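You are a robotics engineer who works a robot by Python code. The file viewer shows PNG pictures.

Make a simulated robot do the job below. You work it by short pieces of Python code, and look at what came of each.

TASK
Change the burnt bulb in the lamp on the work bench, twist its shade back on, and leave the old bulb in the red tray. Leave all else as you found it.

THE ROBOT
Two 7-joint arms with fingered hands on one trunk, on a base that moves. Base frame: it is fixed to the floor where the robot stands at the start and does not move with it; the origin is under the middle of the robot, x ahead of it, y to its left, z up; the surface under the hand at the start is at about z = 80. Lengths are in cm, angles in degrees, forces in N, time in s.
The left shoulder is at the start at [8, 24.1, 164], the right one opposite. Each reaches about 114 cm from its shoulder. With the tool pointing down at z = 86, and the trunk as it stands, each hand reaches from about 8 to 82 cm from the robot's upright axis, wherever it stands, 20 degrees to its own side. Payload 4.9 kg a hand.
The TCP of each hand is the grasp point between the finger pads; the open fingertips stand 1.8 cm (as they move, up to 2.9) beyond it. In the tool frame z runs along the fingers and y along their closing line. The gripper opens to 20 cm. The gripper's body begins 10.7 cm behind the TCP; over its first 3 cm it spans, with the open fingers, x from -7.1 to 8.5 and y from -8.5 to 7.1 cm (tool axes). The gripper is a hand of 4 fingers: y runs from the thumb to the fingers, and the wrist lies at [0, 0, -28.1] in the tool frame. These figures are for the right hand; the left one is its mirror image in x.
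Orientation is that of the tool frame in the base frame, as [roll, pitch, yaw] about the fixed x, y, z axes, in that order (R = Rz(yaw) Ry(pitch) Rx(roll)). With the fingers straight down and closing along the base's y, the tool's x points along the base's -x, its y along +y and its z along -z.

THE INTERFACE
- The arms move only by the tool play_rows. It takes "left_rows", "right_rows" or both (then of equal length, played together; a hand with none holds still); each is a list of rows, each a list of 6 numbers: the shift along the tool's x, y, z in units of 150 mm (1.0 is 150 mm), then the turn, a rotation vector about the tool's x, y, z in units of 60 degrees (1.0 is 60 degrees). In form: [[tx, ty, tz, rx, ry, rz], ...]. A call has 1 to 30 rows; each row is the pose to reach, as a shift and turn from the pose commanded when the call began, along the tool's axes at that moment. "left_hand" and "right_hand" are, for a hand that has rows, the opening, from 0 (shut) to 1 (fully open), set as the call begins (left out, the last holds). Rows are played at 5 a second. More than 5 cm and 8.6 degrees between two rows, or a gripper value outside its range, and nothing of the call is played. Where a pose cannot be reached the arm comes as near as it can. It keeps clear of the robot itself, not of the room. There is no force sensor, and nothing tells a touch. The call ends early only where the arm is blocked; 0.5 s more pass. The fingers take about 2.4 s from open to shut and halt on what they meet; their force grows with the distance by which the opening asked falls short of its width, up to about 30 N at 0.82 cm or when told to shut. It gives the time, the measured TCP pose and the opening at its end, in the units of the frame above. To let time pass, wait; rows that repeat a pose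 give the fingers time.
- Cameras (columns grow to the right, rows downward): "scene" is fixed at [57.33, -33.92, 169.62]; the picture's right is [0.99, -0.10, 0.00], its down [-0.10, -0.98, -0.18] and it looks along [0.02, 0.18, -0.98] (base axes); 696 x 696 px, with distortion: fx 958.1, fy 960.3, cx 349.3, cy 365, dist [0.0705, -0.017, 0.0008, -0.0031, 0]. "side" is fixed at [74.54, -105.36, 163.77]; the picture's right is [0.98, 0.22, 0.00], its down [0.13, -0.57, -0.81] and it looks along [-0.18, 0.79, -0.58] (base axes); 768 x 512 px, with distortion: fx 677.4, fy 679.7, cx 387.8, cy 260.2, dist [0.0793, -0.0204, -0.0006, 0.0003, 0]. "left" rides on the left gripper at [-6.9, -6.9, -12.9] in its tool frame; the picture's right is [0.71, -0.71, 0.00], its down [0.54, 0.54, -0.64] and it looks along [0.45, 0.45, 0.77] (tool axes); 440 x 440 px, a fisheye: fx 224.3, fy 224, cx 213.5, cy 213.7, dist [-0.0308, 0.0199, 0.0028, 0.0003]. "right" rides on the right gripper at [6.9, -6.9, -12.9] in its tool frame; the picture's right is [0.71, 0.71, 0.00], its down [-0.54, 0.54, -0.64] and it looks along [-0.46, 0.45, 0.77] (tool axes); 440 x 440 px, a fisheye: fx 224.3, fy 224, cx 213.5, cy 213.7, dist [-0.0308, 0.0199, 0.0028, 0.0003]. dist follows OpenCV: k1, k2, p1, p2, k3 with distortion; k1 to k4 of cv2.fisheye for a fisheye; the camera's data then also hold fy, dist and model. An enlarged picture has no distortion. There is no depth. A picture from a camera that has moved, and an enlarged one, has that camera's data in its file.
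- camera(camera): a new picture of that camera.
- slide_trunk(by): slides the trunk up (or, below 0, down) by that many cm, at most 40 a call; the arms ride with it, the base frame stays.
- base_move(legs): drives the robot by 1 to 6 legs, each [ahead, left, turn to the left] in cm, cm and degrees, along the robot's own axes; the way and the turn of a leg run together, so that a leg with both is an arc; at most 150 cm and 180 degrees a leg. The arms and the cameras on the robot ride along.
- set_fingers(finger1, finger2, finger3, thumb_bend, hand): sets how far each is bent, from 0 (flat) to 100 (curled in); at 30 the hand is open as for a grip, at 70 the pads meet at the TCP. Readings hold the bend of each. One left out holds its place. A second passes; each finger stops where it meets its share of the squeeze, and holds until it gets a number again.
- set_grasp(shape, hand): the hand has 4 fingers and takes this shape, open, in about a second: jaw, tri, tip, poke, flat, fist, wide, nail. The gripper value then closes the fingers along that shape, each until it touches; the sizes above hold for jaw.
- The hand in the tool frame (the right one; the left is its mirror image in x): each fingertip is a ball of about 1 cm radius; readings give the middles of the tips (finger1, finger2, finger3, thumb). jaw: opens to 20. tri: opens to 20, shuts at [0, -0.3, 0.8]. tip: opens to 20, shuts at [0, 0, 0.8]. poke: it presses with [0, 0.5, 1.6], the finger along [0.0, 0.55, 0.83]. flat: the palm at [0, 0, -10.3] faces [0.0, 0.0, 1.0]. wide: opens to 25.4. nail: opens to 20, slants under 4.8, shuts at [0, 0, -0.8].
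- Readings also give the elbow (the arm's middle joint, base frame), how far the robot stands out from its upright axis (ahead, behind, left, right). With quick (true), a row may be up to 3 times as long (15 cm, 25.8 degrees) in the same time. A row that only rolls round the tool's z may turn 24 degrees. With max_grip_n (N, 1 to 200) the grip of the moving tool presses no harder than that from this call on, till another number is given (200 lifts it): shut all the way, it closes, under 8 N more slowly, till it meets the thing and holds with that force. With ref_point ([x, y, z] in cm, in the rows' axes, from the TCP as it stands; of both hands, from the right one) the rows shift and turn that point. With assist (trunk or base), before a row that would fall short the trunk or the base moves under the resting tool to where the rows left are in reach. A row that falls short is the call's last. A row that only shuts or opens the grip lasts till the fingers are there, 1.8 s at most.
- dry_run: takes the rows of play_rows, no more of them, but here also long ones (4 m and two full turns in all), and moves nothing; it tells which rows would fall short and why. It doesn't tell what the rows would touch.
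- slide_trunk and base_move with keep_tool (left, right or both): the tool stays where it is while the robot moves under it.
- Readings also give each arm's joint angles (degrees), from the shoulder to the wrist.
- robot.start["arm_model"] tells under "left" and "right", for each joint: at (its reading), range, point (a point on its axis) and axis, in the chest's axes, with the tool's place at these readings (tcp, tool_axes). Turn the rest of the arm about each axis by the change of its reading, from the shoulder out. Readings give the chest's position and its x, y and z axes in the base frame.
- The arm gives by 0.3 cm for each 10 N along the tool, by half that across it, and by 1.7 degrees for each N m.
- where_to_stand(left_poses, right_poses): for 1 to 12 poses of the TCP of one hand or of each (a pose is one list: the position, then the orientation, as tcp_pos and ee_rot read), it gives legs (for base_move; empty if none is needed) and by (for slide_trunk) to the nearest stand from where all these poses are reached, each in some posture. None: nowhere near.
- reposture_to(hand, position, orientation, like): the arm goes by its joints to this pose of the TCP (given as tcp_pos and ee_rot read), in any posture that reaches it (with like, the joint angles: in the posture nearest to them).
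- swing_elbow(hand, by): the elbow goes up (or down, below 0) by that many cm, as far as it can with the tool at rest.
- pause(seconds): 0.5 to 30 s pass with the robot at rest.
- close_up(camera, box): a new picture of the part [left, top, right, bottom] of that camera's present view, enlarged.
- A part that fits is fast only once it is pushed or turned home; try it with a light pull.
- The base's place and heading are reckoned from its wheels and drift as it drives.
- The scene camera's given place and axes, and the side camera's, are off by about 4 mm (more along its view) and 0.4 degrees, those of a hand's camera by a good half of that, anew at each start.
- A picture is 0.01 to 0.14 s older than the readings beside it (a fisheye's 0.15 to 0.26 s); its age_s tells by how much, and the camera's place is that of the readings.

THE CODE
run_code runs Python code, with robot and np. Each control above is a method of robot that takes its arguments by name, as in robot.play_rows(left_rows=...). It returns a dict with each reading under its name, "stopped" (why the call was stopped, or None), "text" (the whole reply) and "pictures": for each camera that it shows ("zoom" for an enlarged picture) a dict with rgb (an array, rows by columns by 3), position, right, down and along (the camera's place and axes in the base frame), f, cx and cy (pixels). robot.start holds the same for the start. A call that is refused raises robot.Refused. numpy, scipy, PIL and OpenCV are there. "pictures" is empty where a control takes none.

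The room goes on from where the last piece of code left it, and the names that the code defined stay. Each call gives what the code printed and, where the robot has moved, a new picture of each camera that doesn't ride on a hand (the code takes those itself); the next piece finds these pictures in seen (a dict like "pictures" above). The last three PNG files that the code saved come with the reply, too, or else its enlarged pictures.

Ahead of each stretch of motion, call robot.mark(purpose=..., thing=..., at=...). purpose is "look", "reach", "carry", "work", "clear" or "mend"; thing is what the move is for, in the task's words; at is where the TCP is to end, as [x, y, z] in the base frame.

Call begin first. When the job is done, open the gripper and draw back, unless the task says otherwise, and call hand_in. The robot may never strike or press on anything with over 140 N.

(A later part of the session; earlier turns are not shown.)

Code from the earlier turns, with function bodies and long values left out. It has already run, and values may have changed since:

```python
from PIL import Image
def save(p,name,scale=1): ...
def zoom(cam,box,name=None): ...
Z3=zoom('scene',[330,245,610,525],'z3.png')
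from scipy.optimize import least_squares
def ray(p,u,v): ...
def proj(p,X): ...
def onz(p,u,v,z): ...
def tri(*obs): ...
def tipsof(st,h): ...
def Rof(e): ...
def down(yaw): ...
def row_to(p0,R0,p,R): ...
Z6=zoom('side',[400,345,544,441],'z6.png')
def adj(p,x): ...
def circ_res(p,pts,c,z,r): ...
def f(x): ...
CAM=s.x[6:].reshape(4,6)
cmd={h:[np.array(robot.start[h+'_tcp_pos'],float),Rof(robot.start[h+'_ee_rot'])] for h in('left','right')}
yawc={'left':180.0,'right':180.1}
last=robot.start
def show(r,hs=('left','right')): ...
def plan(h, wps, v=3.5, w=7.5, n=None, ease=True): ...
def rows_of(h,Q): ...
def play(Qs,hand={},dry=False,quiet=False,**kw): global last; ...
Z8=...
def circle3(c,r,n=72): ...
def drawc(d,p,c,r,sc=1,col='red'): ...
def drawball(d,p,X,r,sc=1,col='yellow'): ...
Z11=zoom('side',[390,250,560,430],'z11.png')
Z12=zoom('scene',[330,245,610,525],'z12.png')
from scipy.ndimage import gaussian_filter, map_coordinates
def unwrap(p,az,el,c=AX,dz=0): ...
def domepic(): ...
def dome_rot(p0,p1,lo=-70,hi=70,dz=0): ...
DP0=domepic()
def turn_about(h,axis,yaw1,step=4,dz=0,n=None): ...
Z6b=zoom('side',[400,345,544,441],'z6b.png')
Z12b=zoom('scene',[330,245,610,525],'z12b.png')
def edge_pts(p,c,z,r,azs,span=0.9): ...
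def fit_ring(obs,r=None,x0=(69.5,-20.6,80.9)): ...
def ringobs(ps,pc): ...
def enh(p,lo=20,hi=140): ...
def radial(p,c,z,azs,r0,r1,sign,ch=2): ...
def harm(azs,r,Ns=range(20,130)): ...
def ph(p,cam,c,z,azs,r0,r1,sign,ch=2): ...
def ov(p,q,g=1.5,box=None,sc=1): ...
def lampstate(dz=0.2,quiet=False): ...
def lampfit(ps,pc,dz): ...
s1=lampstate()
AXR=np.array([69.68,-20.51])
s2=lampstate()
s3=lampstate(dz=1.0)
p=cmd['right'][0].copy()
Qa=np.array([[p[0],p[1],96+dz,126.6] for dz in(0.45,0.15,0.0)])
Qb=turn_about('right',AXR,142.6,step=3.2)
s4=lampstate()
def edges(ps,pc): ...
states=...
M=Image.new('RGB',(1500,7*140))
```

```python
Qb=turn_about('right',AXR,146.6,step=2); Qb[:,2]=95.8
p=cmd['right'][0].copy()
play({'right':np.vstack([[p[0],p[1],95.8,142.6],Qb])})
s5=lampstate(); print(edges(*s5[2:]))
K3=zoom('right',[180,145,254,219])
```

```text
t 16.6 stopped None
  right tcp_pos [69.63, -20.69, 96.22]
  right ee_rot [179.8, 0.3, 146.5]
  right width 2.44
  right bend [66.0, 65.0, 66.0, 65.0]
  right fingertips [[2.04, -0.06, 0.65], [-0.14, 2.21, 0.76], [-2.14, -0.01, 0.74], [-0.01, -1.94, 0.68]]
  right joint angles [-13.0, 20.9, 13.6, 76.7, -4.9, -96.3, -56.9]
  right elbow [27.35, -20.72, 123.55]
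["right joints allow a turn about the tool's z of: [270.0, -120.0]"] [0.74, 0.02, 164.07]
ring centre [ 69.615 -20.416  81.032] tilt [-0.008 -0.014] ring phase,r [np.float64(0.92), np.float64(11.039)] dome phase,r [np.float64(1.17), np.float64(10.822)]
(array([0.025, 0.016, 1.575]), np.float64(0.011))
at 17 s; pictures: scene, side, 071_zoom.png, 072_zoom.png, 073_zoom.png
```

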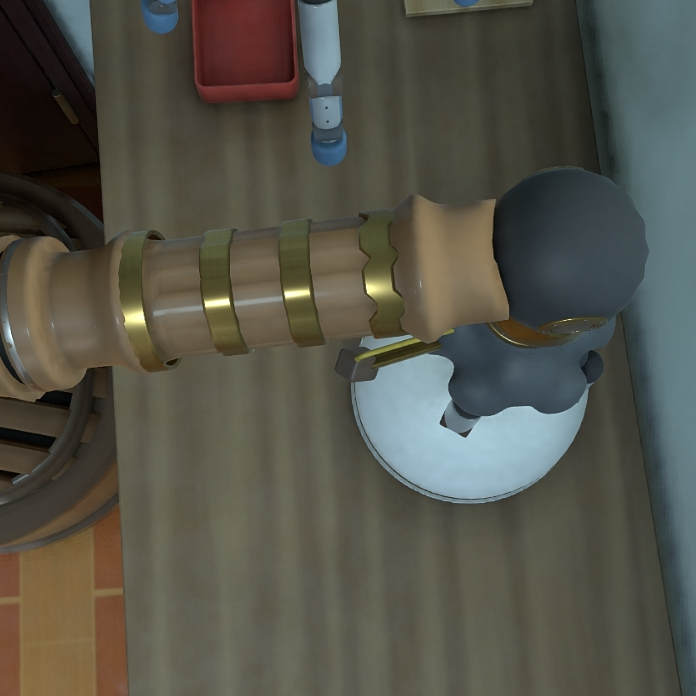

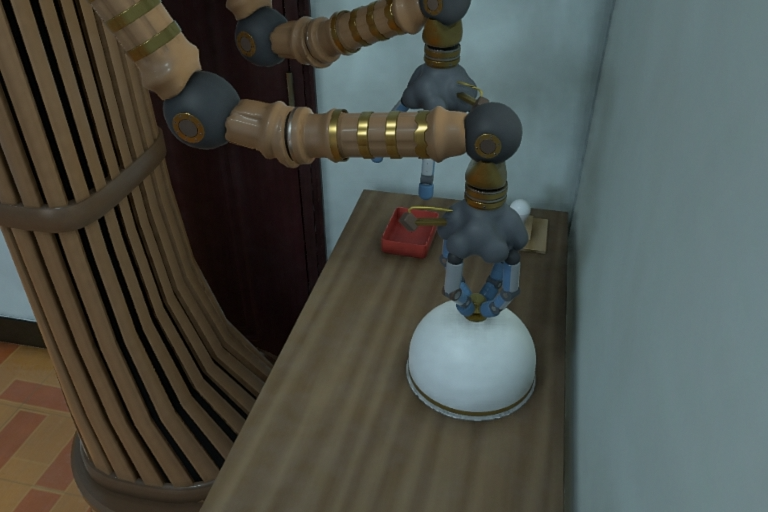

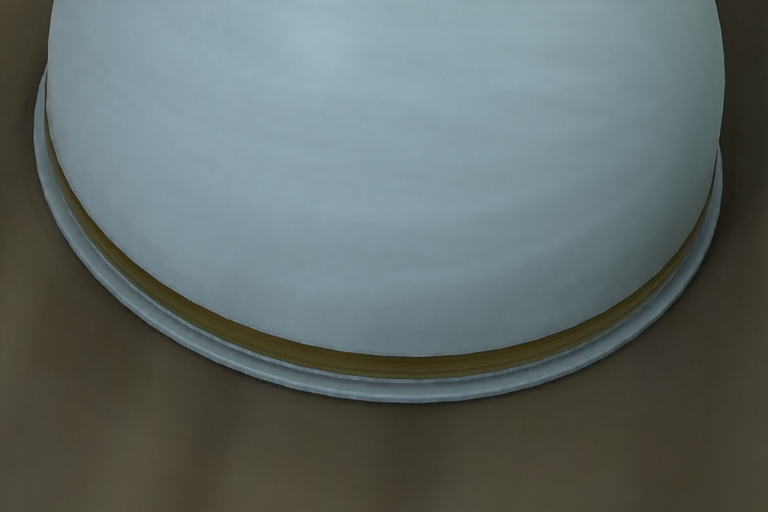

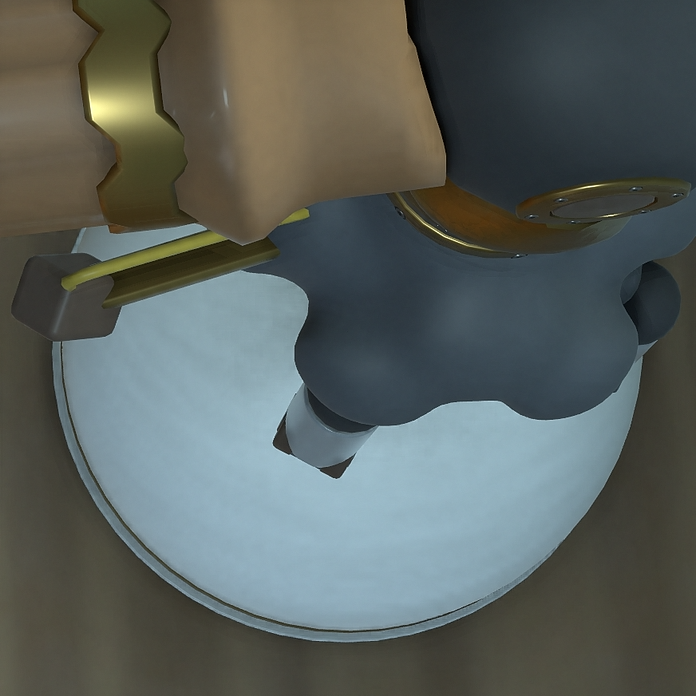

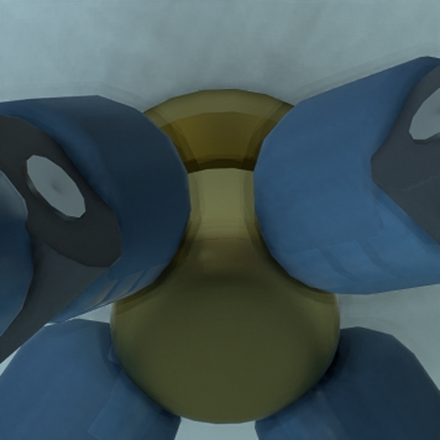

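```python
play({'right':turn_about('right',AXR,201.3,step=6.9,dz=0.13)})
s6=lampstate(dz=0.3); print(edges(*s6[2:]))
```

```text
t 18.6 stopped None
  right tcp_pos [69.75, -20.6, 96.41]
  right ee_rot [-179.9, 0.4, -158.7]
  right width 2.42
  right bend [66.0, 65.0, 66.0, 65.0]
  right fingertips [[2.04, -0.06, 0.65], [-0.03, 2.29, 0.94], [-2.14, -0.01, 0.74], [-0.01, -1.94, 0.68]]
  right joint angles [-5.9, 20.7, 3.7, 76.6, -1.2, -96.7, -109.0]
  right elbow [27.59, -22.34, 123.71]
["right joints allow a turn about the tool's z of: [320.0, -70.0]"] [0.59, -0.04, 164.12]
ring centre [ 69.608 -20.397  81.03 ] tilt [-0.007 -0.013] ring phase,r [np.float64(0.88), np.float64(11.039)] dome phase,r [np.float64(-2.01), np.float64(10.679)]
(array([-0.012,  0.069,  1.789]), np.float64(0.024))
at 19 s; pictures: scene, side, 076_zoom.png, 077_zoom.png
```

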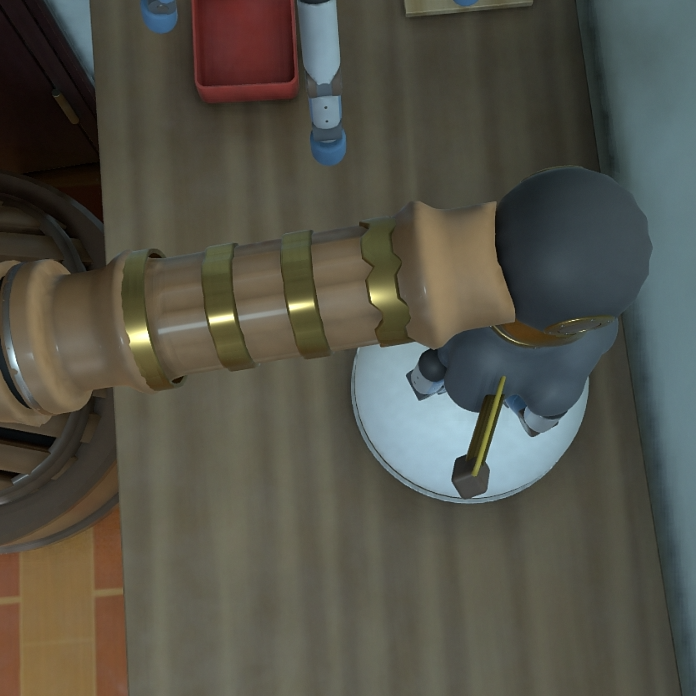

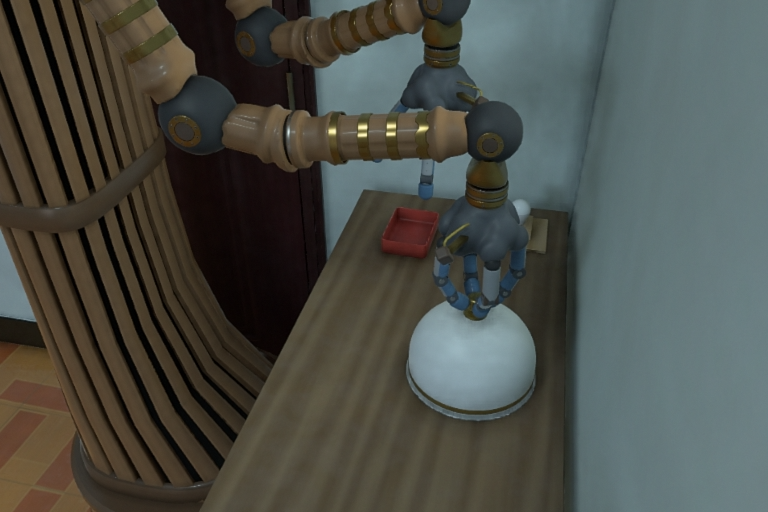

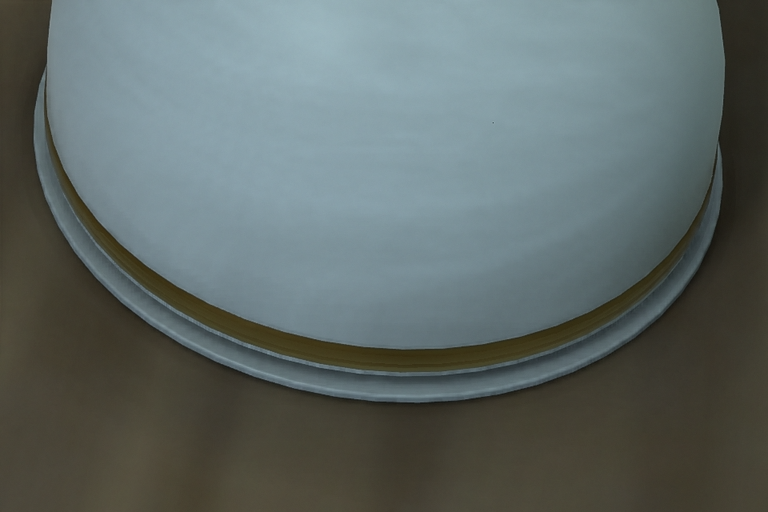

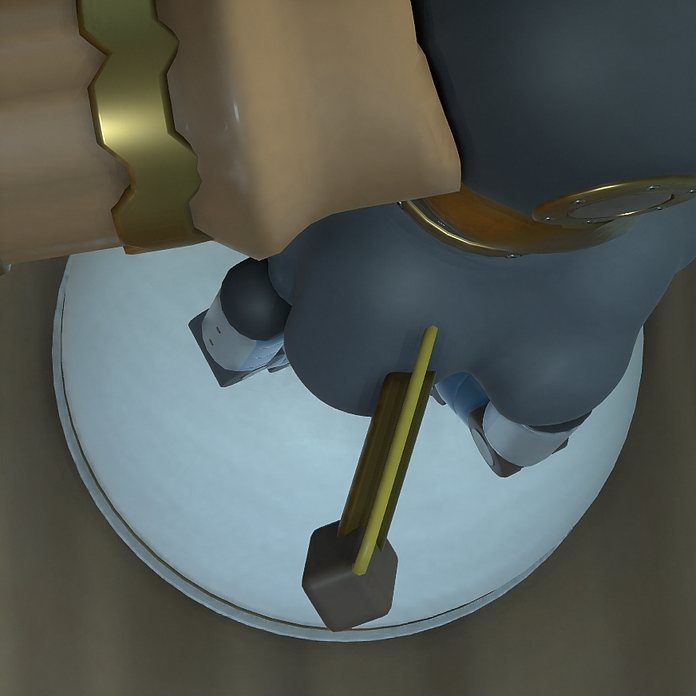

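```python
def edges2(ps,pc,zg=1.6):
    x,_=fit_ring(ringobs(ps,pc),10.94)
    out=[]
    pa=adj(ps,CAM[0]); azs=np.arange(-150,-28,1.); z=x[2]+zg
    r=radial(pa,x[:2],z,azs,11.05,10.0,1); rr=radial(pa,x[:2],x[2],azs,11.3,10.7,1)
    # side only: r(az)=r0+dx cos+dy' sin
    A=np.stack([np.ones_like(azs),np.cos(np.radians(azs)),np.sin(np.radians(azs))],1)
    f=lambda A,y: least_squares(lambda c:A@c-y,np.zeros(A.shape[1]),loss='soft_l1',f_scale=.01).x
    m=np.isfinite(r+rr); cs=f(A[m],(r-rr)[m])
    front=np.nanmedian((r-rr)[np.abs(azs+87)<12])
    pb=adj(pc,CAM[1]); az2=np.arange(-180,-105,1.)
    r2=radial(pb,x[:2],x[2]+zg,az2,10.85,10.35,1); rr2=radial(pb,x[:2],x[2],az2,11.3,10.7,1)
    d2=r2-rr2
    return round(front,3),cs.round(3),[round(np.nanmedian(d2[np.abs(az2-a)<10]),3) for a in(-170,-145,-115)]
states+=[('t57',)+s5[2:],('t111',)+s6[2:]]
for nm,ps,pc in states: print(nm,edges2(ps,pc))
Z16=zoom('side',[412,360,532,440]); enh(Z16,0,150).save('z.png')
```

```text
start (np.float64(-0.232), array([-0.381,  0.012, -0.15 ]), [np.float64(-0.362), np.float64(-0.353), np.float64(-0.354)])
grip (np.float64(-0.231), array([-0.377,  0.011, -0.146]), [np.float64(-0.361), np.float64(-0.35), np.float64(-0.353)])
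t24 (np.float64(-0.367), array([-0.364, -0.014,  0.002]), [np.float64(-0.355), np.float64(-0.362), np.float64(-0.371)])
t27 (np.float64(-0.324), array([-0.36 ,  0.006, -0.038]), [np.float64(-0.365), np.float64(-0.359), np.float64(-0.361)])
t37 (np.float64(-0.312), array([-0.356,  0.008, -0.042]), [np.float64(-0.363), np.float64(-0.36), np.float64(-0.358)])
lift (np.float64(-0.31), array([-0.374,  0.014, -0.063]), [np.float64(-0.379), np.float64(-0.371), np.float64(-0.36)])
t53 (np.float64(-0.341), array([-0.355,  0.007, -0.014]), [np.float64(-0.367), np.float64(-0.362), np.float64(-0.363)])
t57 (np.float64(-0.349), array([-0.356,  0.003, -0.007]), [np.float64(-0.365), np.float64(-0.362), np.float64(-0.359)])
t111 (np.float64(-0.609), array([-0.308, -0.053,  0.301]), [np.float64(-0.366), np.float64(-0.387), np.float64(-0.408)])
at 19 s; pictures: z.png
```

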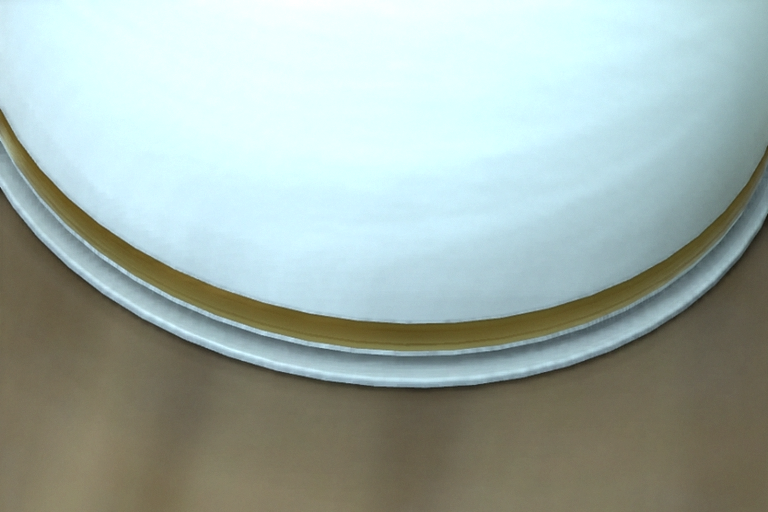

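```python
play({'right':turn_about('right',AXR,256.0,step=6.9,dz=0.25)})
s7=lampstate(dz=0.6); print(edges2(*s7[2:],zg=2.0), edges2(*s6[2:],zg=2.0))
```

```text
t 20.6 stopped None
  right tcp_pos [69.78, -20.51, 96.59]
  right ee_rot [-179.9, 0.1, -103.9]
  right width 2.42
  right bend [66.0, 65.0, 66.0, 65.0]
  right fingertips [[2.04, -0.06, 0.65], [-0.03, 2.29, 0.94], [-2.14, -0.01, 0.74], [-0.01, -1.94, 0.68]]
  right joint angles [-0.8, 21.0, -3.8, 76.4, 1.3, -97.0, -161.5]
  right elbow [27.99, -23.46, 123.87]
["right joints allow a turn about the tool's z of: [360.0, -10.0]"] [0.62, -0.04, 164.11]
ring centre [ 69.607 -20.396  81.028] tilt [-0.007 -0.014] ring phase,r [np.float64(0.87), np.float64(11.038)] dome phase,r [np.float64(2.48), np.float64(10.703)]
(np.float64(-0.497), array([-0.309, -0.074,  0.183]), [np.float64(-0.342), np.float64(-0.376), np.float64(-0.423)]) (np.float64(-0.245), array([-0.368, -0.03 , -0.127]), [np.float64(-0.347), np.float64(-0.357), np.float64(-0.38)])
at 21 s; pictures: scene, side, 081_zoom.png, 082_zoom.png
```

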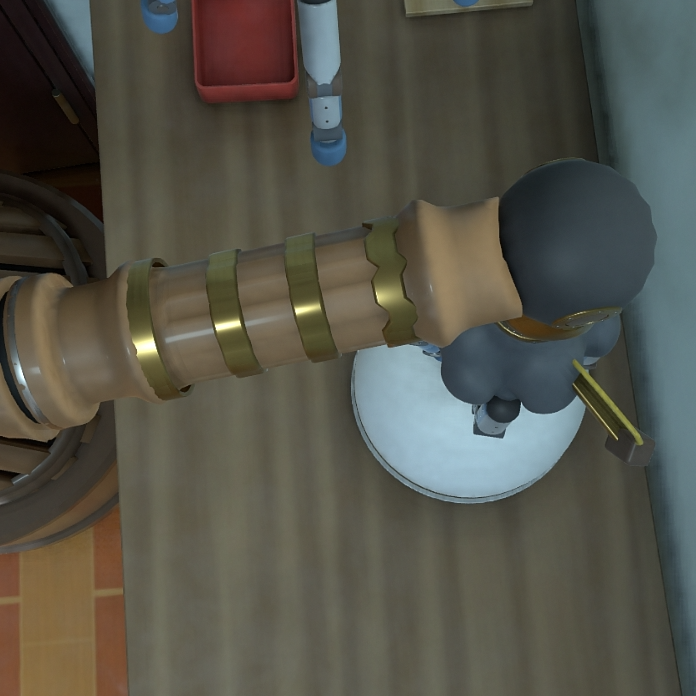

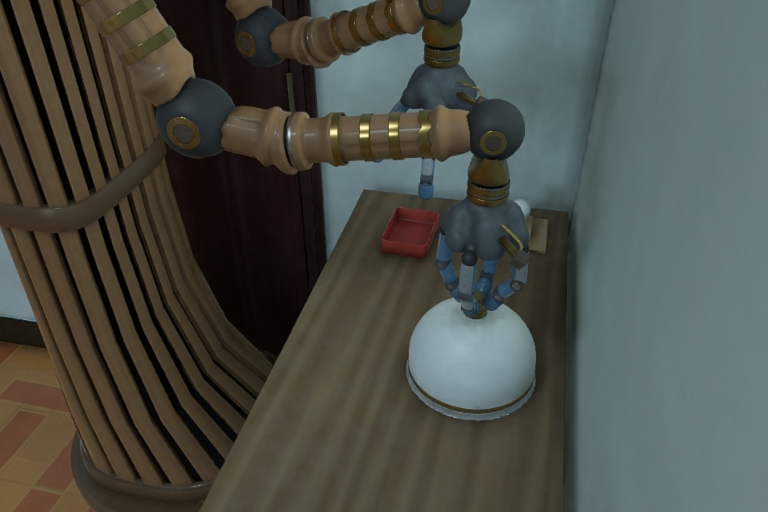

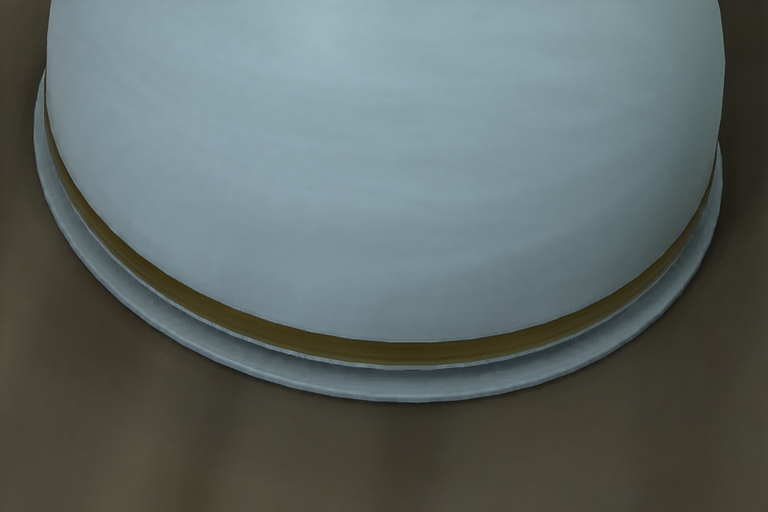

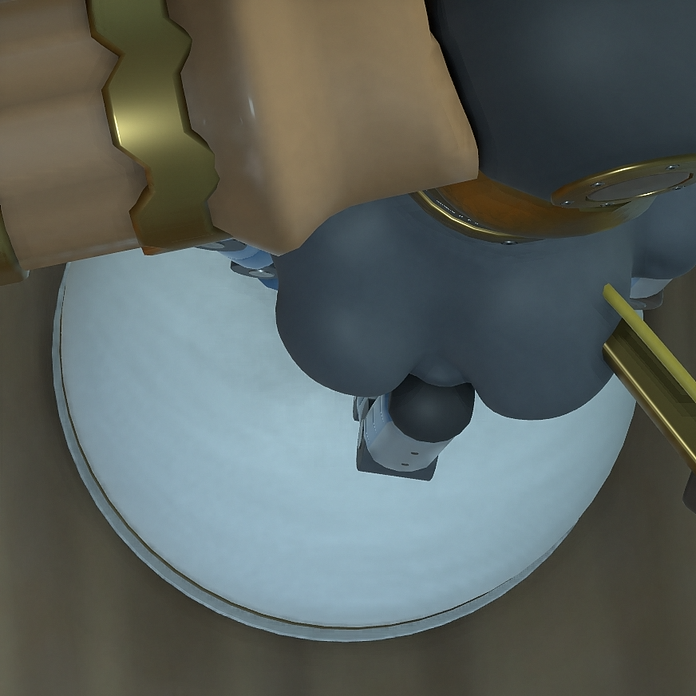

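```python
def roll(h,yaw1,step=22.5,dz=0,ease=True):
    p=cmd[h][0]; y0=yawc[h]; n=int(np.ceil(abs(yaw1-y0)/step))
    wt=np.ones(n+1 if ease and n>2 else n)
    if ease and n>2: wt[0]=wt[-1]=.5
    u=np.cumsum(wt)/wt.sum()
    return np.array([[p[0],p[1],p[2]+dz*k,y0+(yaw1-y0)*k] for k in u])
print(cmd['right'][0])
robot.mark(purpose='work',thing='shade',at=[69.7,-20.45,96.6])
play({'right':np.array([[69.7,-20.45,96.45,256.0]])},hand={'right':0.3},quiet=True)
play({'right':np.array([[69.7,-20.45,96.6,256.0]])},quiet=True) if last['right_width']<5 else None
print(last['right_width'])
play({'right':roll('right',-14.0)})
s8=lampstate(dz=0.6); print(edges2(*s8[2:],zg=2.0))
K4=zoom('right',[180,145,254,219])
```

```text
[ 69.81581532 -20.50263802  96.18      ]
6.05
t 25.6 stopped None
  right tcp_pos [69.54, -20.39, 96.78]
  right ee_rot [-179.9, 0.0, -14.4]
  right width 6.05
  right bend [58.0, 58.0, 58.0, 58.0]
  right fingertips [[3.91, 0.0, 0.83], [-0.02, 3.97, 0.8], [-3.93, 0.06, 0.81], [-0.02, -3.96, 0.77]]
  right joint angles [-32.4, 25.3, 42.9, 77.1, -16.8, -95.7, 95.0]
  right elbow [27.89, -15.07, 124.57]
["right joints allow a turn about the tool's z of: [110.0, -280.0]"] [0.65, 0.03, 164.06]
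ring centre [ 69.605 -20.394  81.027] tilt [-0.007 -0.013] ring phase,r [np.float64(0.85), np.float64(11.037)] dome phase,r [np.float64(2.68), np.float64(10.983)]
(np.float64(-0.165), array([-0.393, -0.011, -0.228]), [np.float64(-0.333), np.float64(-0.34), np.float64(-0.355)])
at 26 s; pictures: scene, side, 087_zoom.png, 088_zoom.png, 089_zoom.png
```

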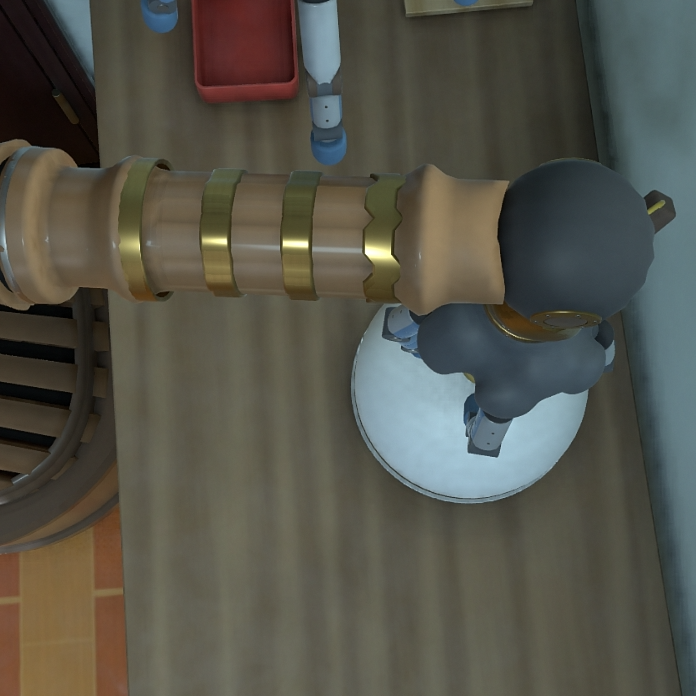

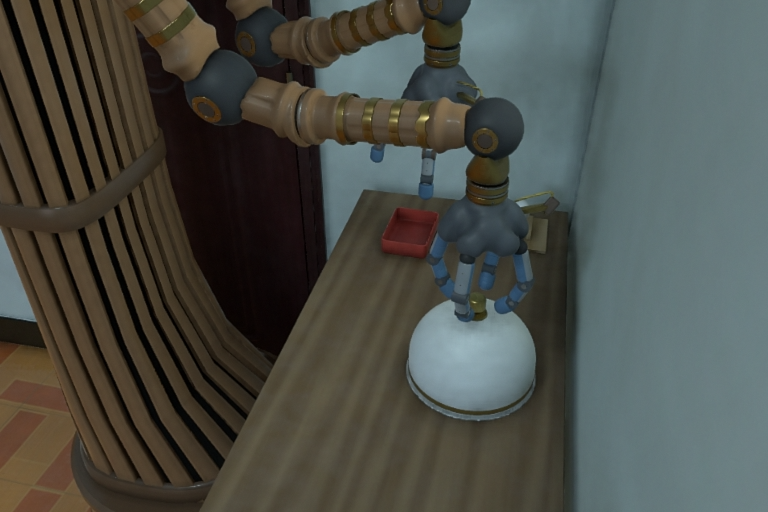

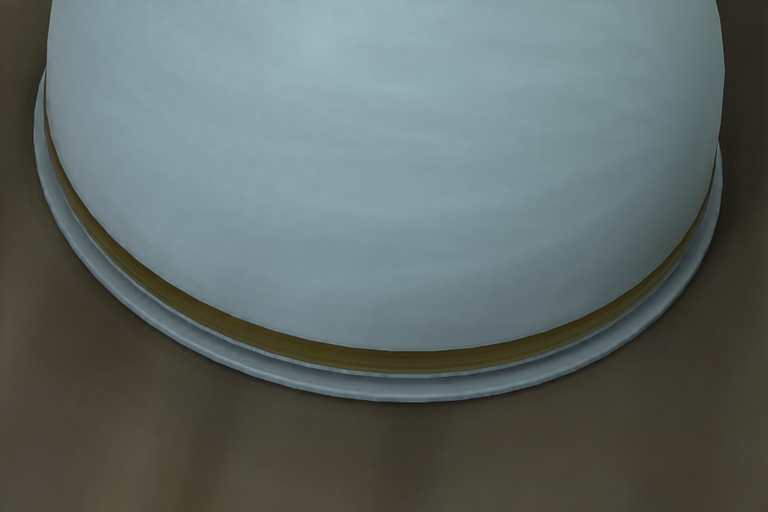

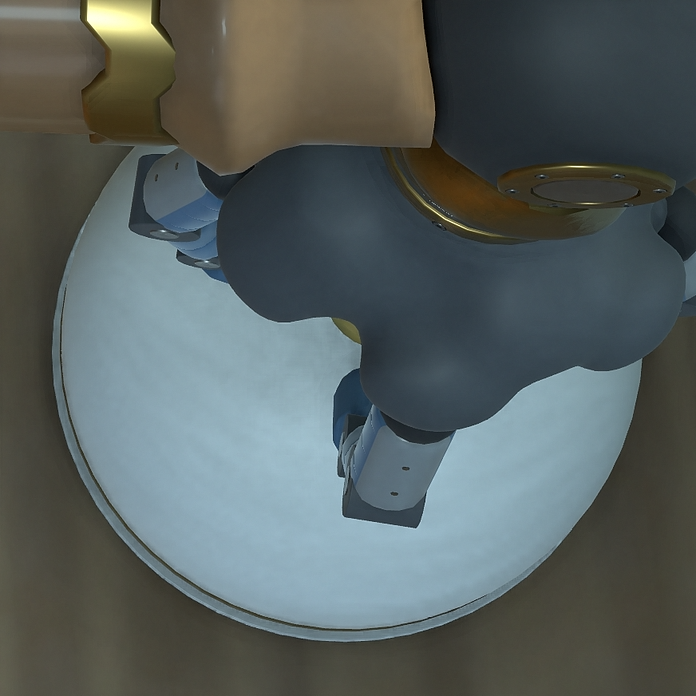

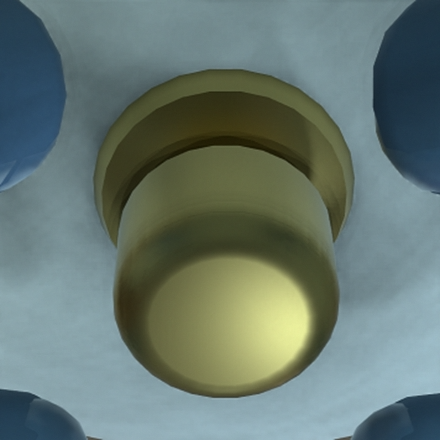

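```python
robot.mark(purpose='reach',thing='shade',at=[69.65,-20.45,96.25])
Q=roll('right',86.0); Q=np.vstack([Q,[69.65,-20.45,96.25,86.0]])
play({'right':Q},quiet=True)
play({'right':Q[-1:]},hand={'right':0.0})
s9=lampstate(dz=0.4); K5=zoom('right',[180,145,254,219])
robot.mark(purpose='carry',thing='shade',at=[69.65,-20.45,97.3])
play({'right':np.array([[69.65,-20.45,z,86.0] for z in(96.5,96.9,97.3)])})
Z17=zoom('side',[400,345,544,441]); Z18=zoom('scene',[330,245,610,525]); print(fit_ring(ringobs(Z17,Z18),10.94))
```

```text
t 29.4 stopped None
  right tcp_pos [69.54, -20.41, 96.28]
  right ee_rot [180.0, 0.3, 86.0]
  right width 2.36
  right bend [66.0, 65.0, 65.0, 66.0]
  right fingertips [[2.04, 0.08, 0.7], [0.02, 2.42, 0.78], [-2.05, 0.06, 0.8], [0.04, -1.84, 0.86]]
  right joint angles [-20.3, 21.9, 23.8, 76.7, -8.9, -96.4, 1.0]
  right elbow [27.49, -18.8, 124.01]
["right joints allow a turn about the tool's z of: [210.0, -180.0]"] [0.62, -0.09, 163.87]
ring centre [ 69.605 -20.393  81.025] tilt [-0.007 -0.013] ring phase,r [np.float64(0.84), np.float64(11.035)] dome phase,r [np.float64(3.01), np.float64(10.775)]
t 30.5 stopped None
  right tcp_pos [69.55, -20.44, 97.24]
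  right ee_rot [179.9, 0.2, 86.1]
  right width 2.38
  right bend [66.0, 65.0, 66.0, 66.0]
  right fingertips [[2.04, 0.08, 0.7], [0.02, 2.42, 0.78], [-2.24, 0.15, 0.77], [-0.04, -1.72, 0.7]]
  right joint angles [-20.3, 21.9, 23.7, 78.1, -8.9, -97.8, 0.9]
  right elbow [27.79, -18.73, 123.75]
["right joints allow a turn about the tool's z of: [210.0, -180.0]"] [0.61, -0.07, 163.88]
(array([ 6.9605e+01, -2.0393e+01,  8.1026e+01, -7.0000e-03, -1.3000e-02,
        1.0900e+01]), np.float64(0.018))
at 30 s; pictures: scene, side, 095_zoom.png, 097_zoom.png, 098_zoom.png
```

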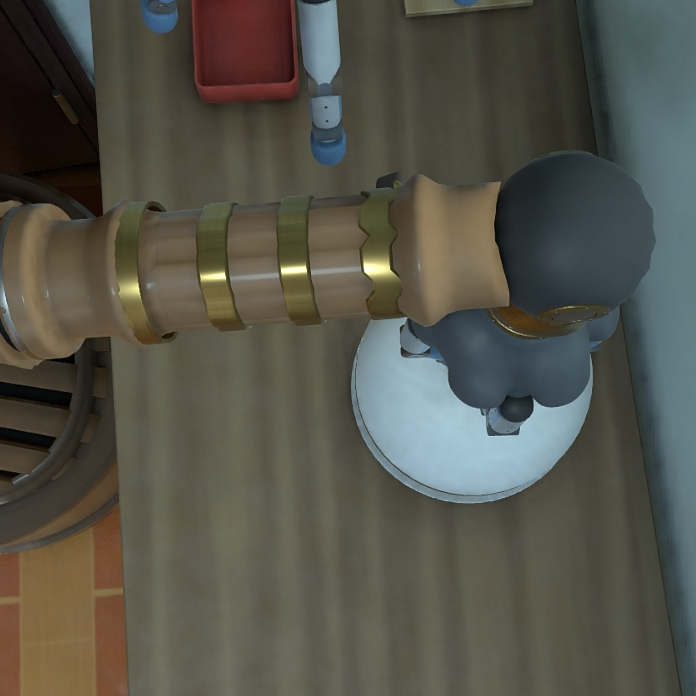

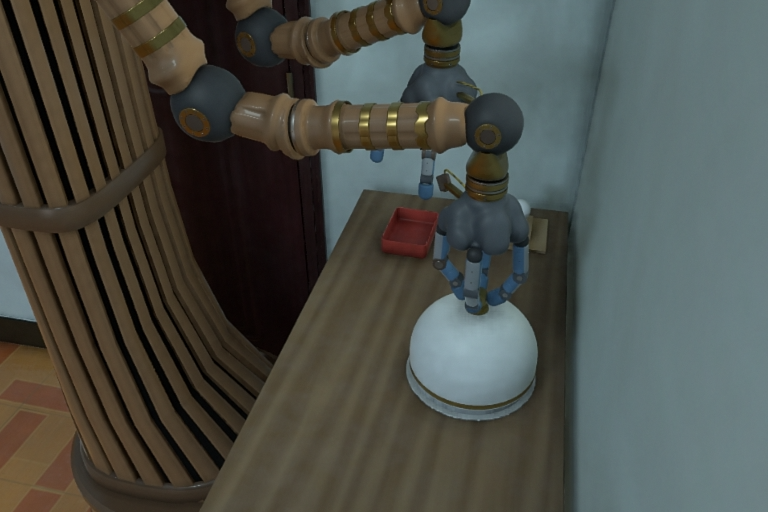

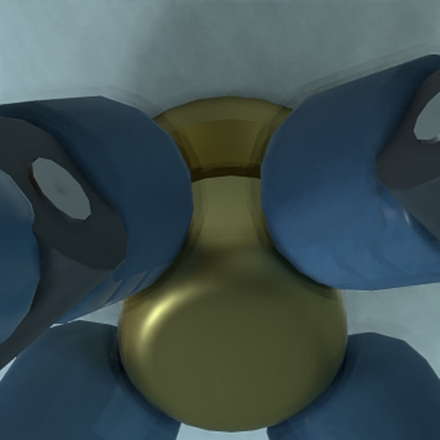

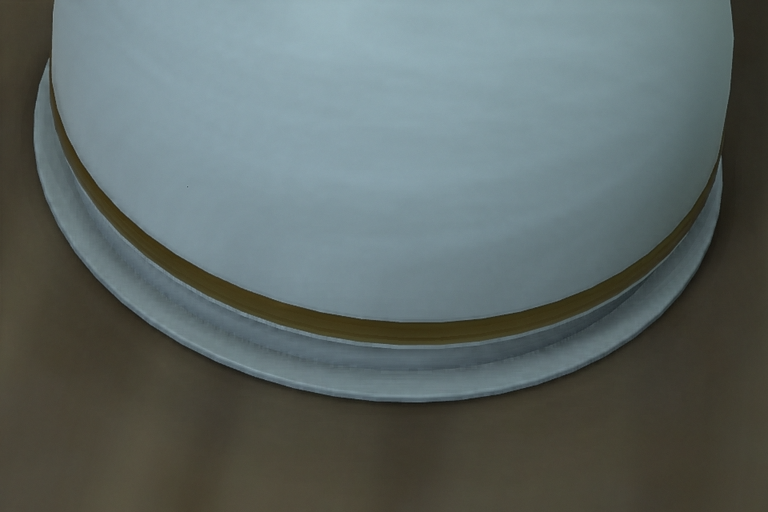

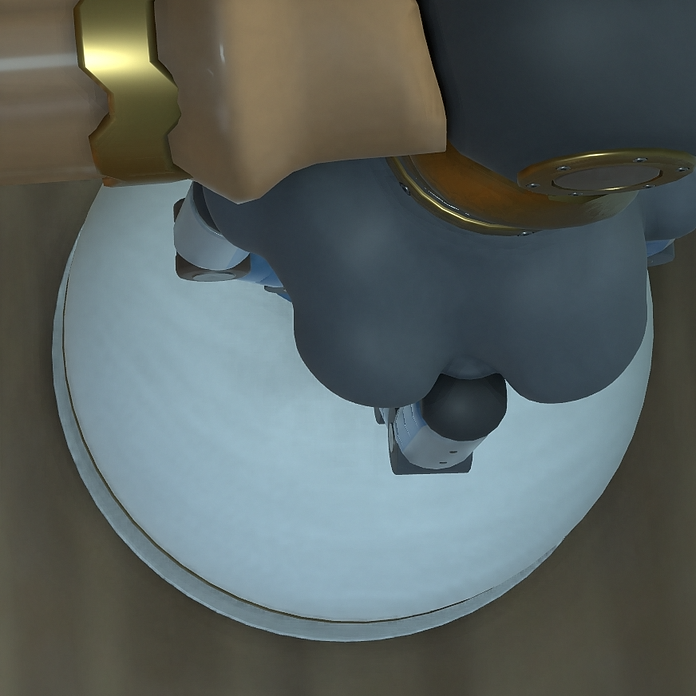

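```python
SEAT=np.array([69.65,-20.45,96.25,86.0])
Q=plan('right',[[69.65,-20.45,107.5,86],[68.6,-23,110.3,86],[62,-38,109.5,86],[53,-58,102,86]],v=3.0); print(Q.round(1))
r=play({'right':Q},dry=True)
if 'every row is in reach' in r['text']:
    robot.mark(purpose='carry',thing='shade',at=[53,-58,102])
    play({'right':Q})
    Z19=zoom('side',[390,300,555,425],'z19.png'); Z20=zoom('scene',[330,245,610,525],'z20.png')
```

```text
[[ 69.6 -20.4  98.3  86. ]
 [ 69.6 -20.4 100.4  86. ]
 [ 69.6 -20.4 103.2  86. ]
 [ 69.6 -20.4 106.   86. ]
 [ 69.5 -20.9 108.7  86. ]
 [ 68.6 -23.  110.3  86. ]
 [ 67.5 -25.6 110.3  86. ]
 [ 66.4 -28.2 110.2  86. ]
 [ 65.2 -30.8 110.   86. ]
 [ 64.1 -33.3 109.9  86. ]
 [ 62.9 -35.9 109.7  86. ]
 [ 61.8 -38.5 109.5  86. ]
 [ 60.7 -41.  109.1  86. ]
 [ 59.5 -43.5 108.5  86. ]
 [ 58.4 -46.  107.7  86. ]
 [ 57.3 -48.4 106.8  86. ]
 [ 56.3 -50.8 105.8  86. ]
 [ 55.2 -53.2 104.6  86. ]
 [ 54.1 -55.5 103.4  86. ]
 [ 53.4 -57.2 102.5  86. ]
 [ 53.  -58.  102.   86. ]]
every row is in reach
right fingertips at the last pose, as now bent (base frame): [[53.0, -55.8, 101.4], [55.2, -58.1, 101.4], [52.8, -60.0, 101.3], [51.0, -57.8, 101.4]]
t 35.3 stopped None
  right tcp_pos [52.88, -57.89, 102.07]
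  right ee_rot [179.9, 0.2, 86.1]
  right width 2.39
  right bend [66.0, 65.0, 66.0, 66.0]
  right fingertips [[2.04, 0.08, 0.7], [0.02, 2.42, 0.78], [-2.24, 0.15, 0.77], [-0.04, -1.72, 0.7]]
  right joint angles [-0.7, 19.5, 48.6, 93.6, -14.9, -105.9, -46.4]
  right elbow [25.84, -27.2, 122.83]
["right joints allow a turn about the tool's z of: [260.0, -130.0]"] [0.58, -0.33, 163.87]
at 35 s; pictures: scene, side, z19.png, z20.png
```

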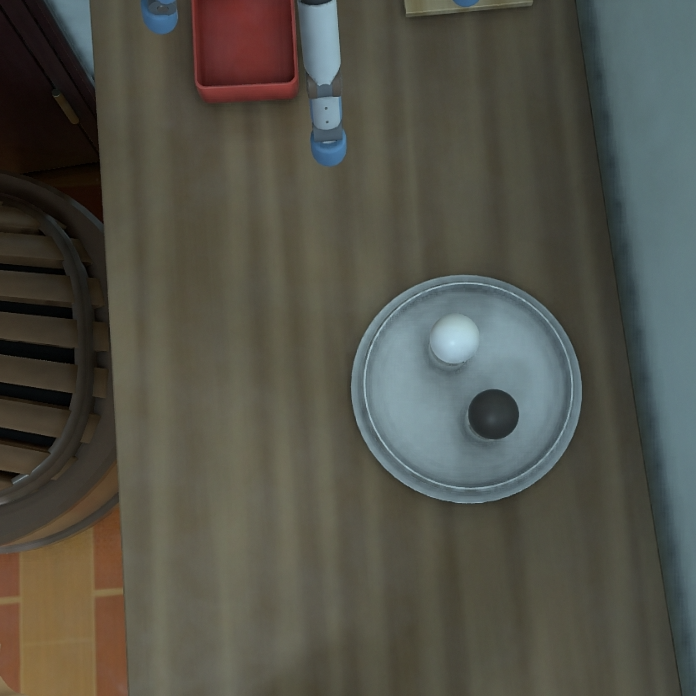

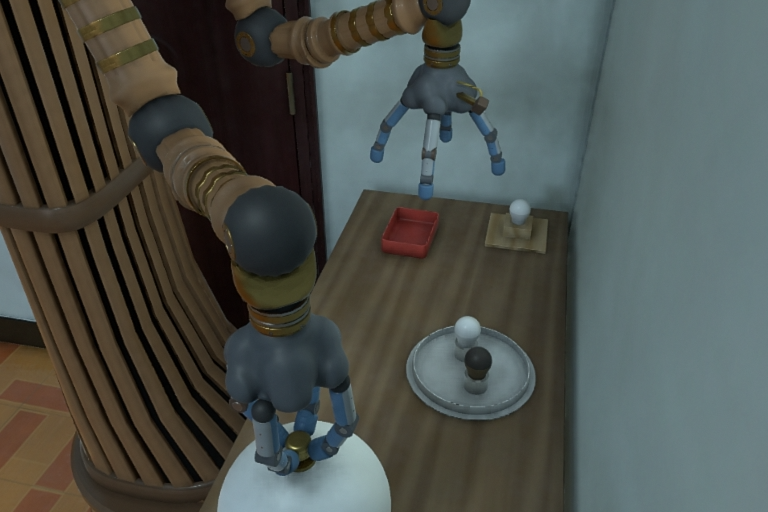

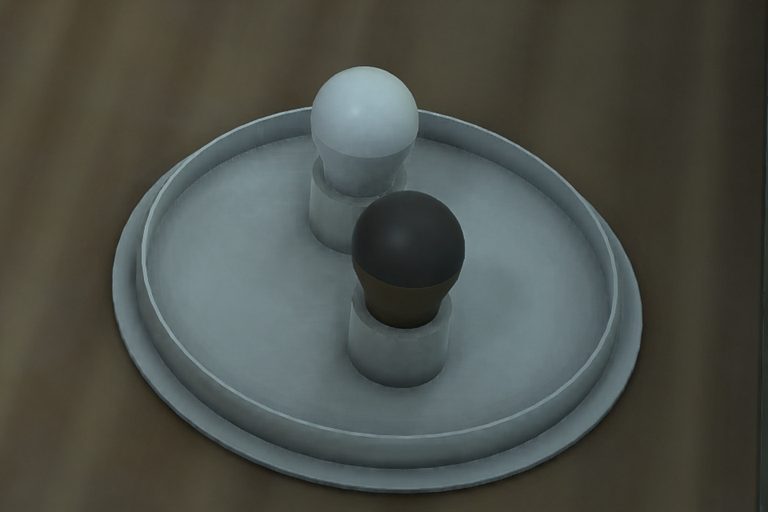

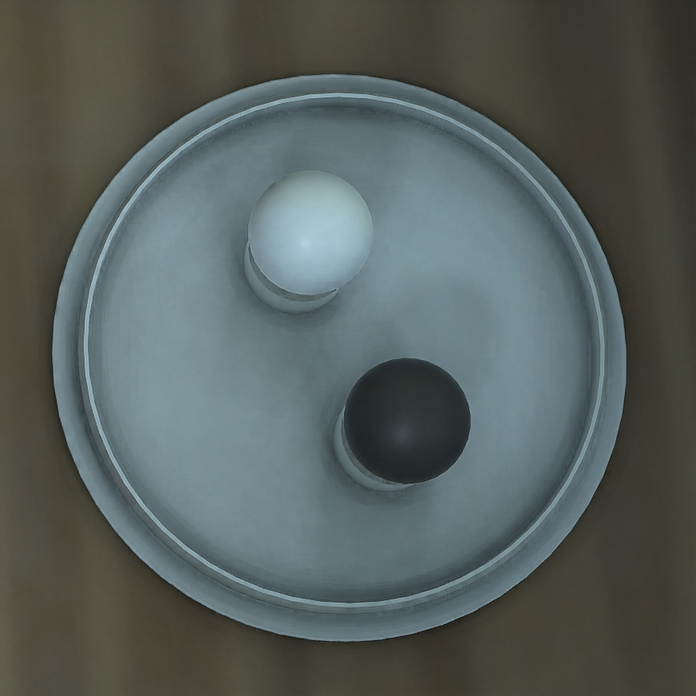

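```python
Z21=zoom('side',[410,310,542,398],'z21.png'); Z22=zoom('scene',[415,305,555,445],'z22.png')
def sphere_fit(obs,x0):
    # obs: (picture, azimuth list in image degrees, sign) ; finds outline by gradient
    x=np.array(x0,float)
    for it in range(3):
        rays=[]
        for p,angs in obs:
            g=gaussian_filter(p['rgb'].astype(float),(0.8,0.8,0))
            o=np.array(p['position']); a=x[:3]-o; D=np.linalg.norm(a); a/=D
            e1=np.array(p['right'])-a*(a@p['right']); e1/=np.linalg.norm(e1); e2=np.cross(a,e1)
            for t in np.radians(angs):
                w=[.5,.2,.12][it]; rr=np.linspace(x[3]-w,x[3]+w,81)
                X=x[:3]+np.outer(rr,np.cos(t)*e1+np.sin(t)*e2); q=proj(p,X)
                if q.min()<2 or q[:,0].max()>g.shape[1]-3 or q[:,1].max()>g.shape[0]-3: continue
                v=np.stack([map_coordinates(g[...,c],[q[:,1],q[:,0]],order=1) for c in range(3)],1)
                dv=np.linalg.norm(np.gradient(gaussian_filter(v,(2,0)),axis=0),axis=1); k=np.argmax(dv)
                rays.append(ray(p,*q[k]))
        s=least_squares(lambda y:[np.linalg.norm(np.cross(y[:3]-o,d))-y[3] for o,d in rays],x,loss='soft_l1',f_scale=.02); x=s.x
    return x.round(3),np.median(np.abs(s.fun)).round(3)
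ps=adj(Z19,CAM[0]); pc=adj(Z20,CAM[1])
b0=tri((ps,408,247),(pc,407,420))[0]; g0=tri((ps,364,120),(pc,310,232))[0]
ps=adj(Z21,CAM[0]); pc=adj(Z22,CAM[1])
OLD,e=sphere_fit([(ps,np.arange(175,366,6)),(pc,np.arange(0,360,6))],list(b0)+[2.2]); print(OLD,e)
GOOD,e=sphere_fit([(ps,np.arange(175,366,6)),(pc,np.arange(180,390,6))],list(g0)+[2.2]); print(GOOD,e)
dd=GOOD[:2]-OLD[:2]; print(np.linalg.norm(dd),np.degrees(np.arctan2(dd[1],dd[0])),(GOOD+OLD)/2)
```

```text
[ 70.857 -24.004  86.981   2.206] 0.014
[ 68.264 -16.99   87.09    2.206] 0.009
7.47795727455032 110.28880854333462 [ 69.5605 -20.497   87.0355   2.206 ]
at 35 s; pictures: z21.png, z22.png
```

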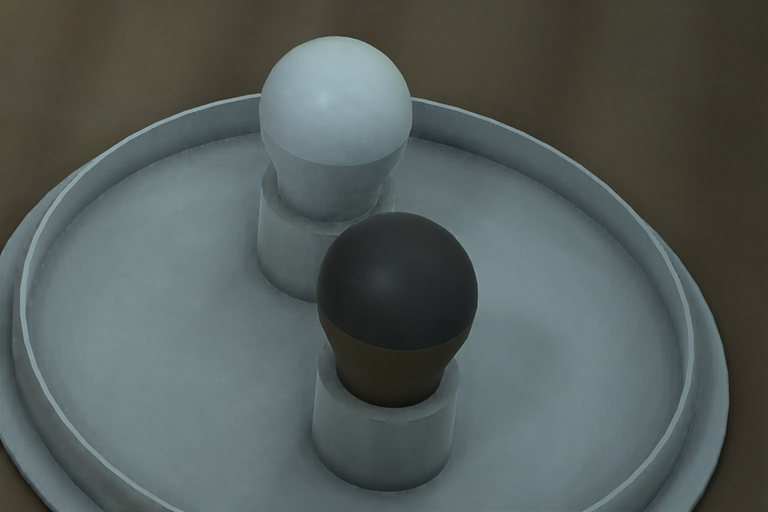

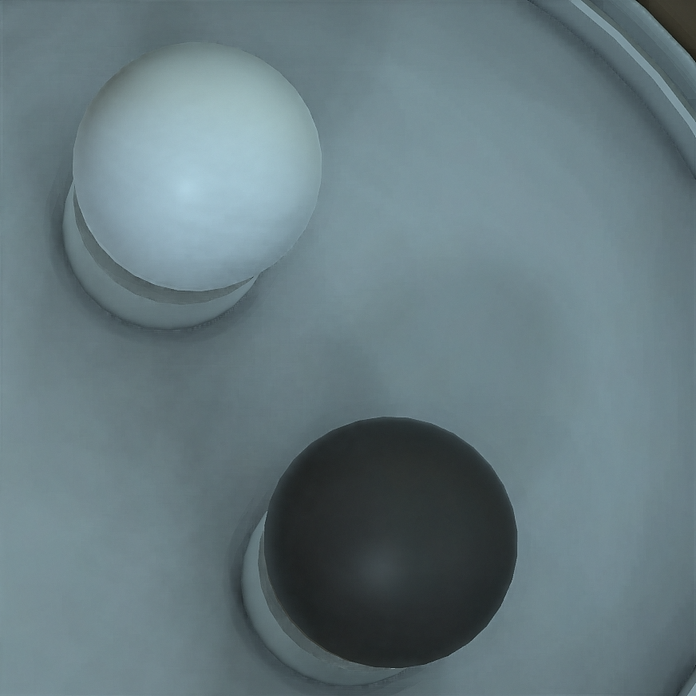

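```python
def ony(p,u,v,y):
    o,d=ray(p,u,v); return o+d*(y-o[1])/d[1]
for nm,p,tcp,pts in[('b56',Z8,[69.62,-20.59,102.24],dict(thDIP=(203,132),thPIP=(137,32),f2DIP=(586,194),f2PIP=(645,97))),('b65',Z11,[69.59,-20.51,96.15],dict(thDIP=(324,117),thPIP=(279,65),f2DIP=(466,147),f2PIP=(508,97)))]:
    for k,(u,v) in pts.items(): print(nm,k,(ony(adj(p,CAM[0]),u,v,tcp[1]-1.05)-tcp).round(2))
for k,(u,v) in dict(th=(236,181),f2=(527,221)).items(): print(k,(ony(adj(Z8,CAM[0]),u,v,-20.59)-[69.62,-20.59,102.24]).round(2))
Z23=zoom('side',[230,385,380,485],'z23.png')
im=Image.fromarray(Z8['rgb']); im.crop((90,0,700,340)).resize((1525,850),Image.LANCZOS).save('z8.png')
```

```text
b56 thDIP [-5.8  -1.05  2.21]
b56 thPIP [-8.03 -1.05  5.65]
b56 f2DIP [ 6.2  -1.05  1.75]
b56 f2PIP [ 7.52 -1.05  5.6 ]
b65 thDIP [-3.64 -1.05  2.21]
b65 thPIP [-6.25 -1.05  5.3 ]
b65 f2DIP [ 4.13 -1.05  1.5 ]
b65 f2PIP [ 5.96 -1.05  5.22]
th [-4.77 -0.   -0.28]
f2 [ 4.52 -0.   -0.34]
at 35 s; pictures: z23.png, z8.png
```

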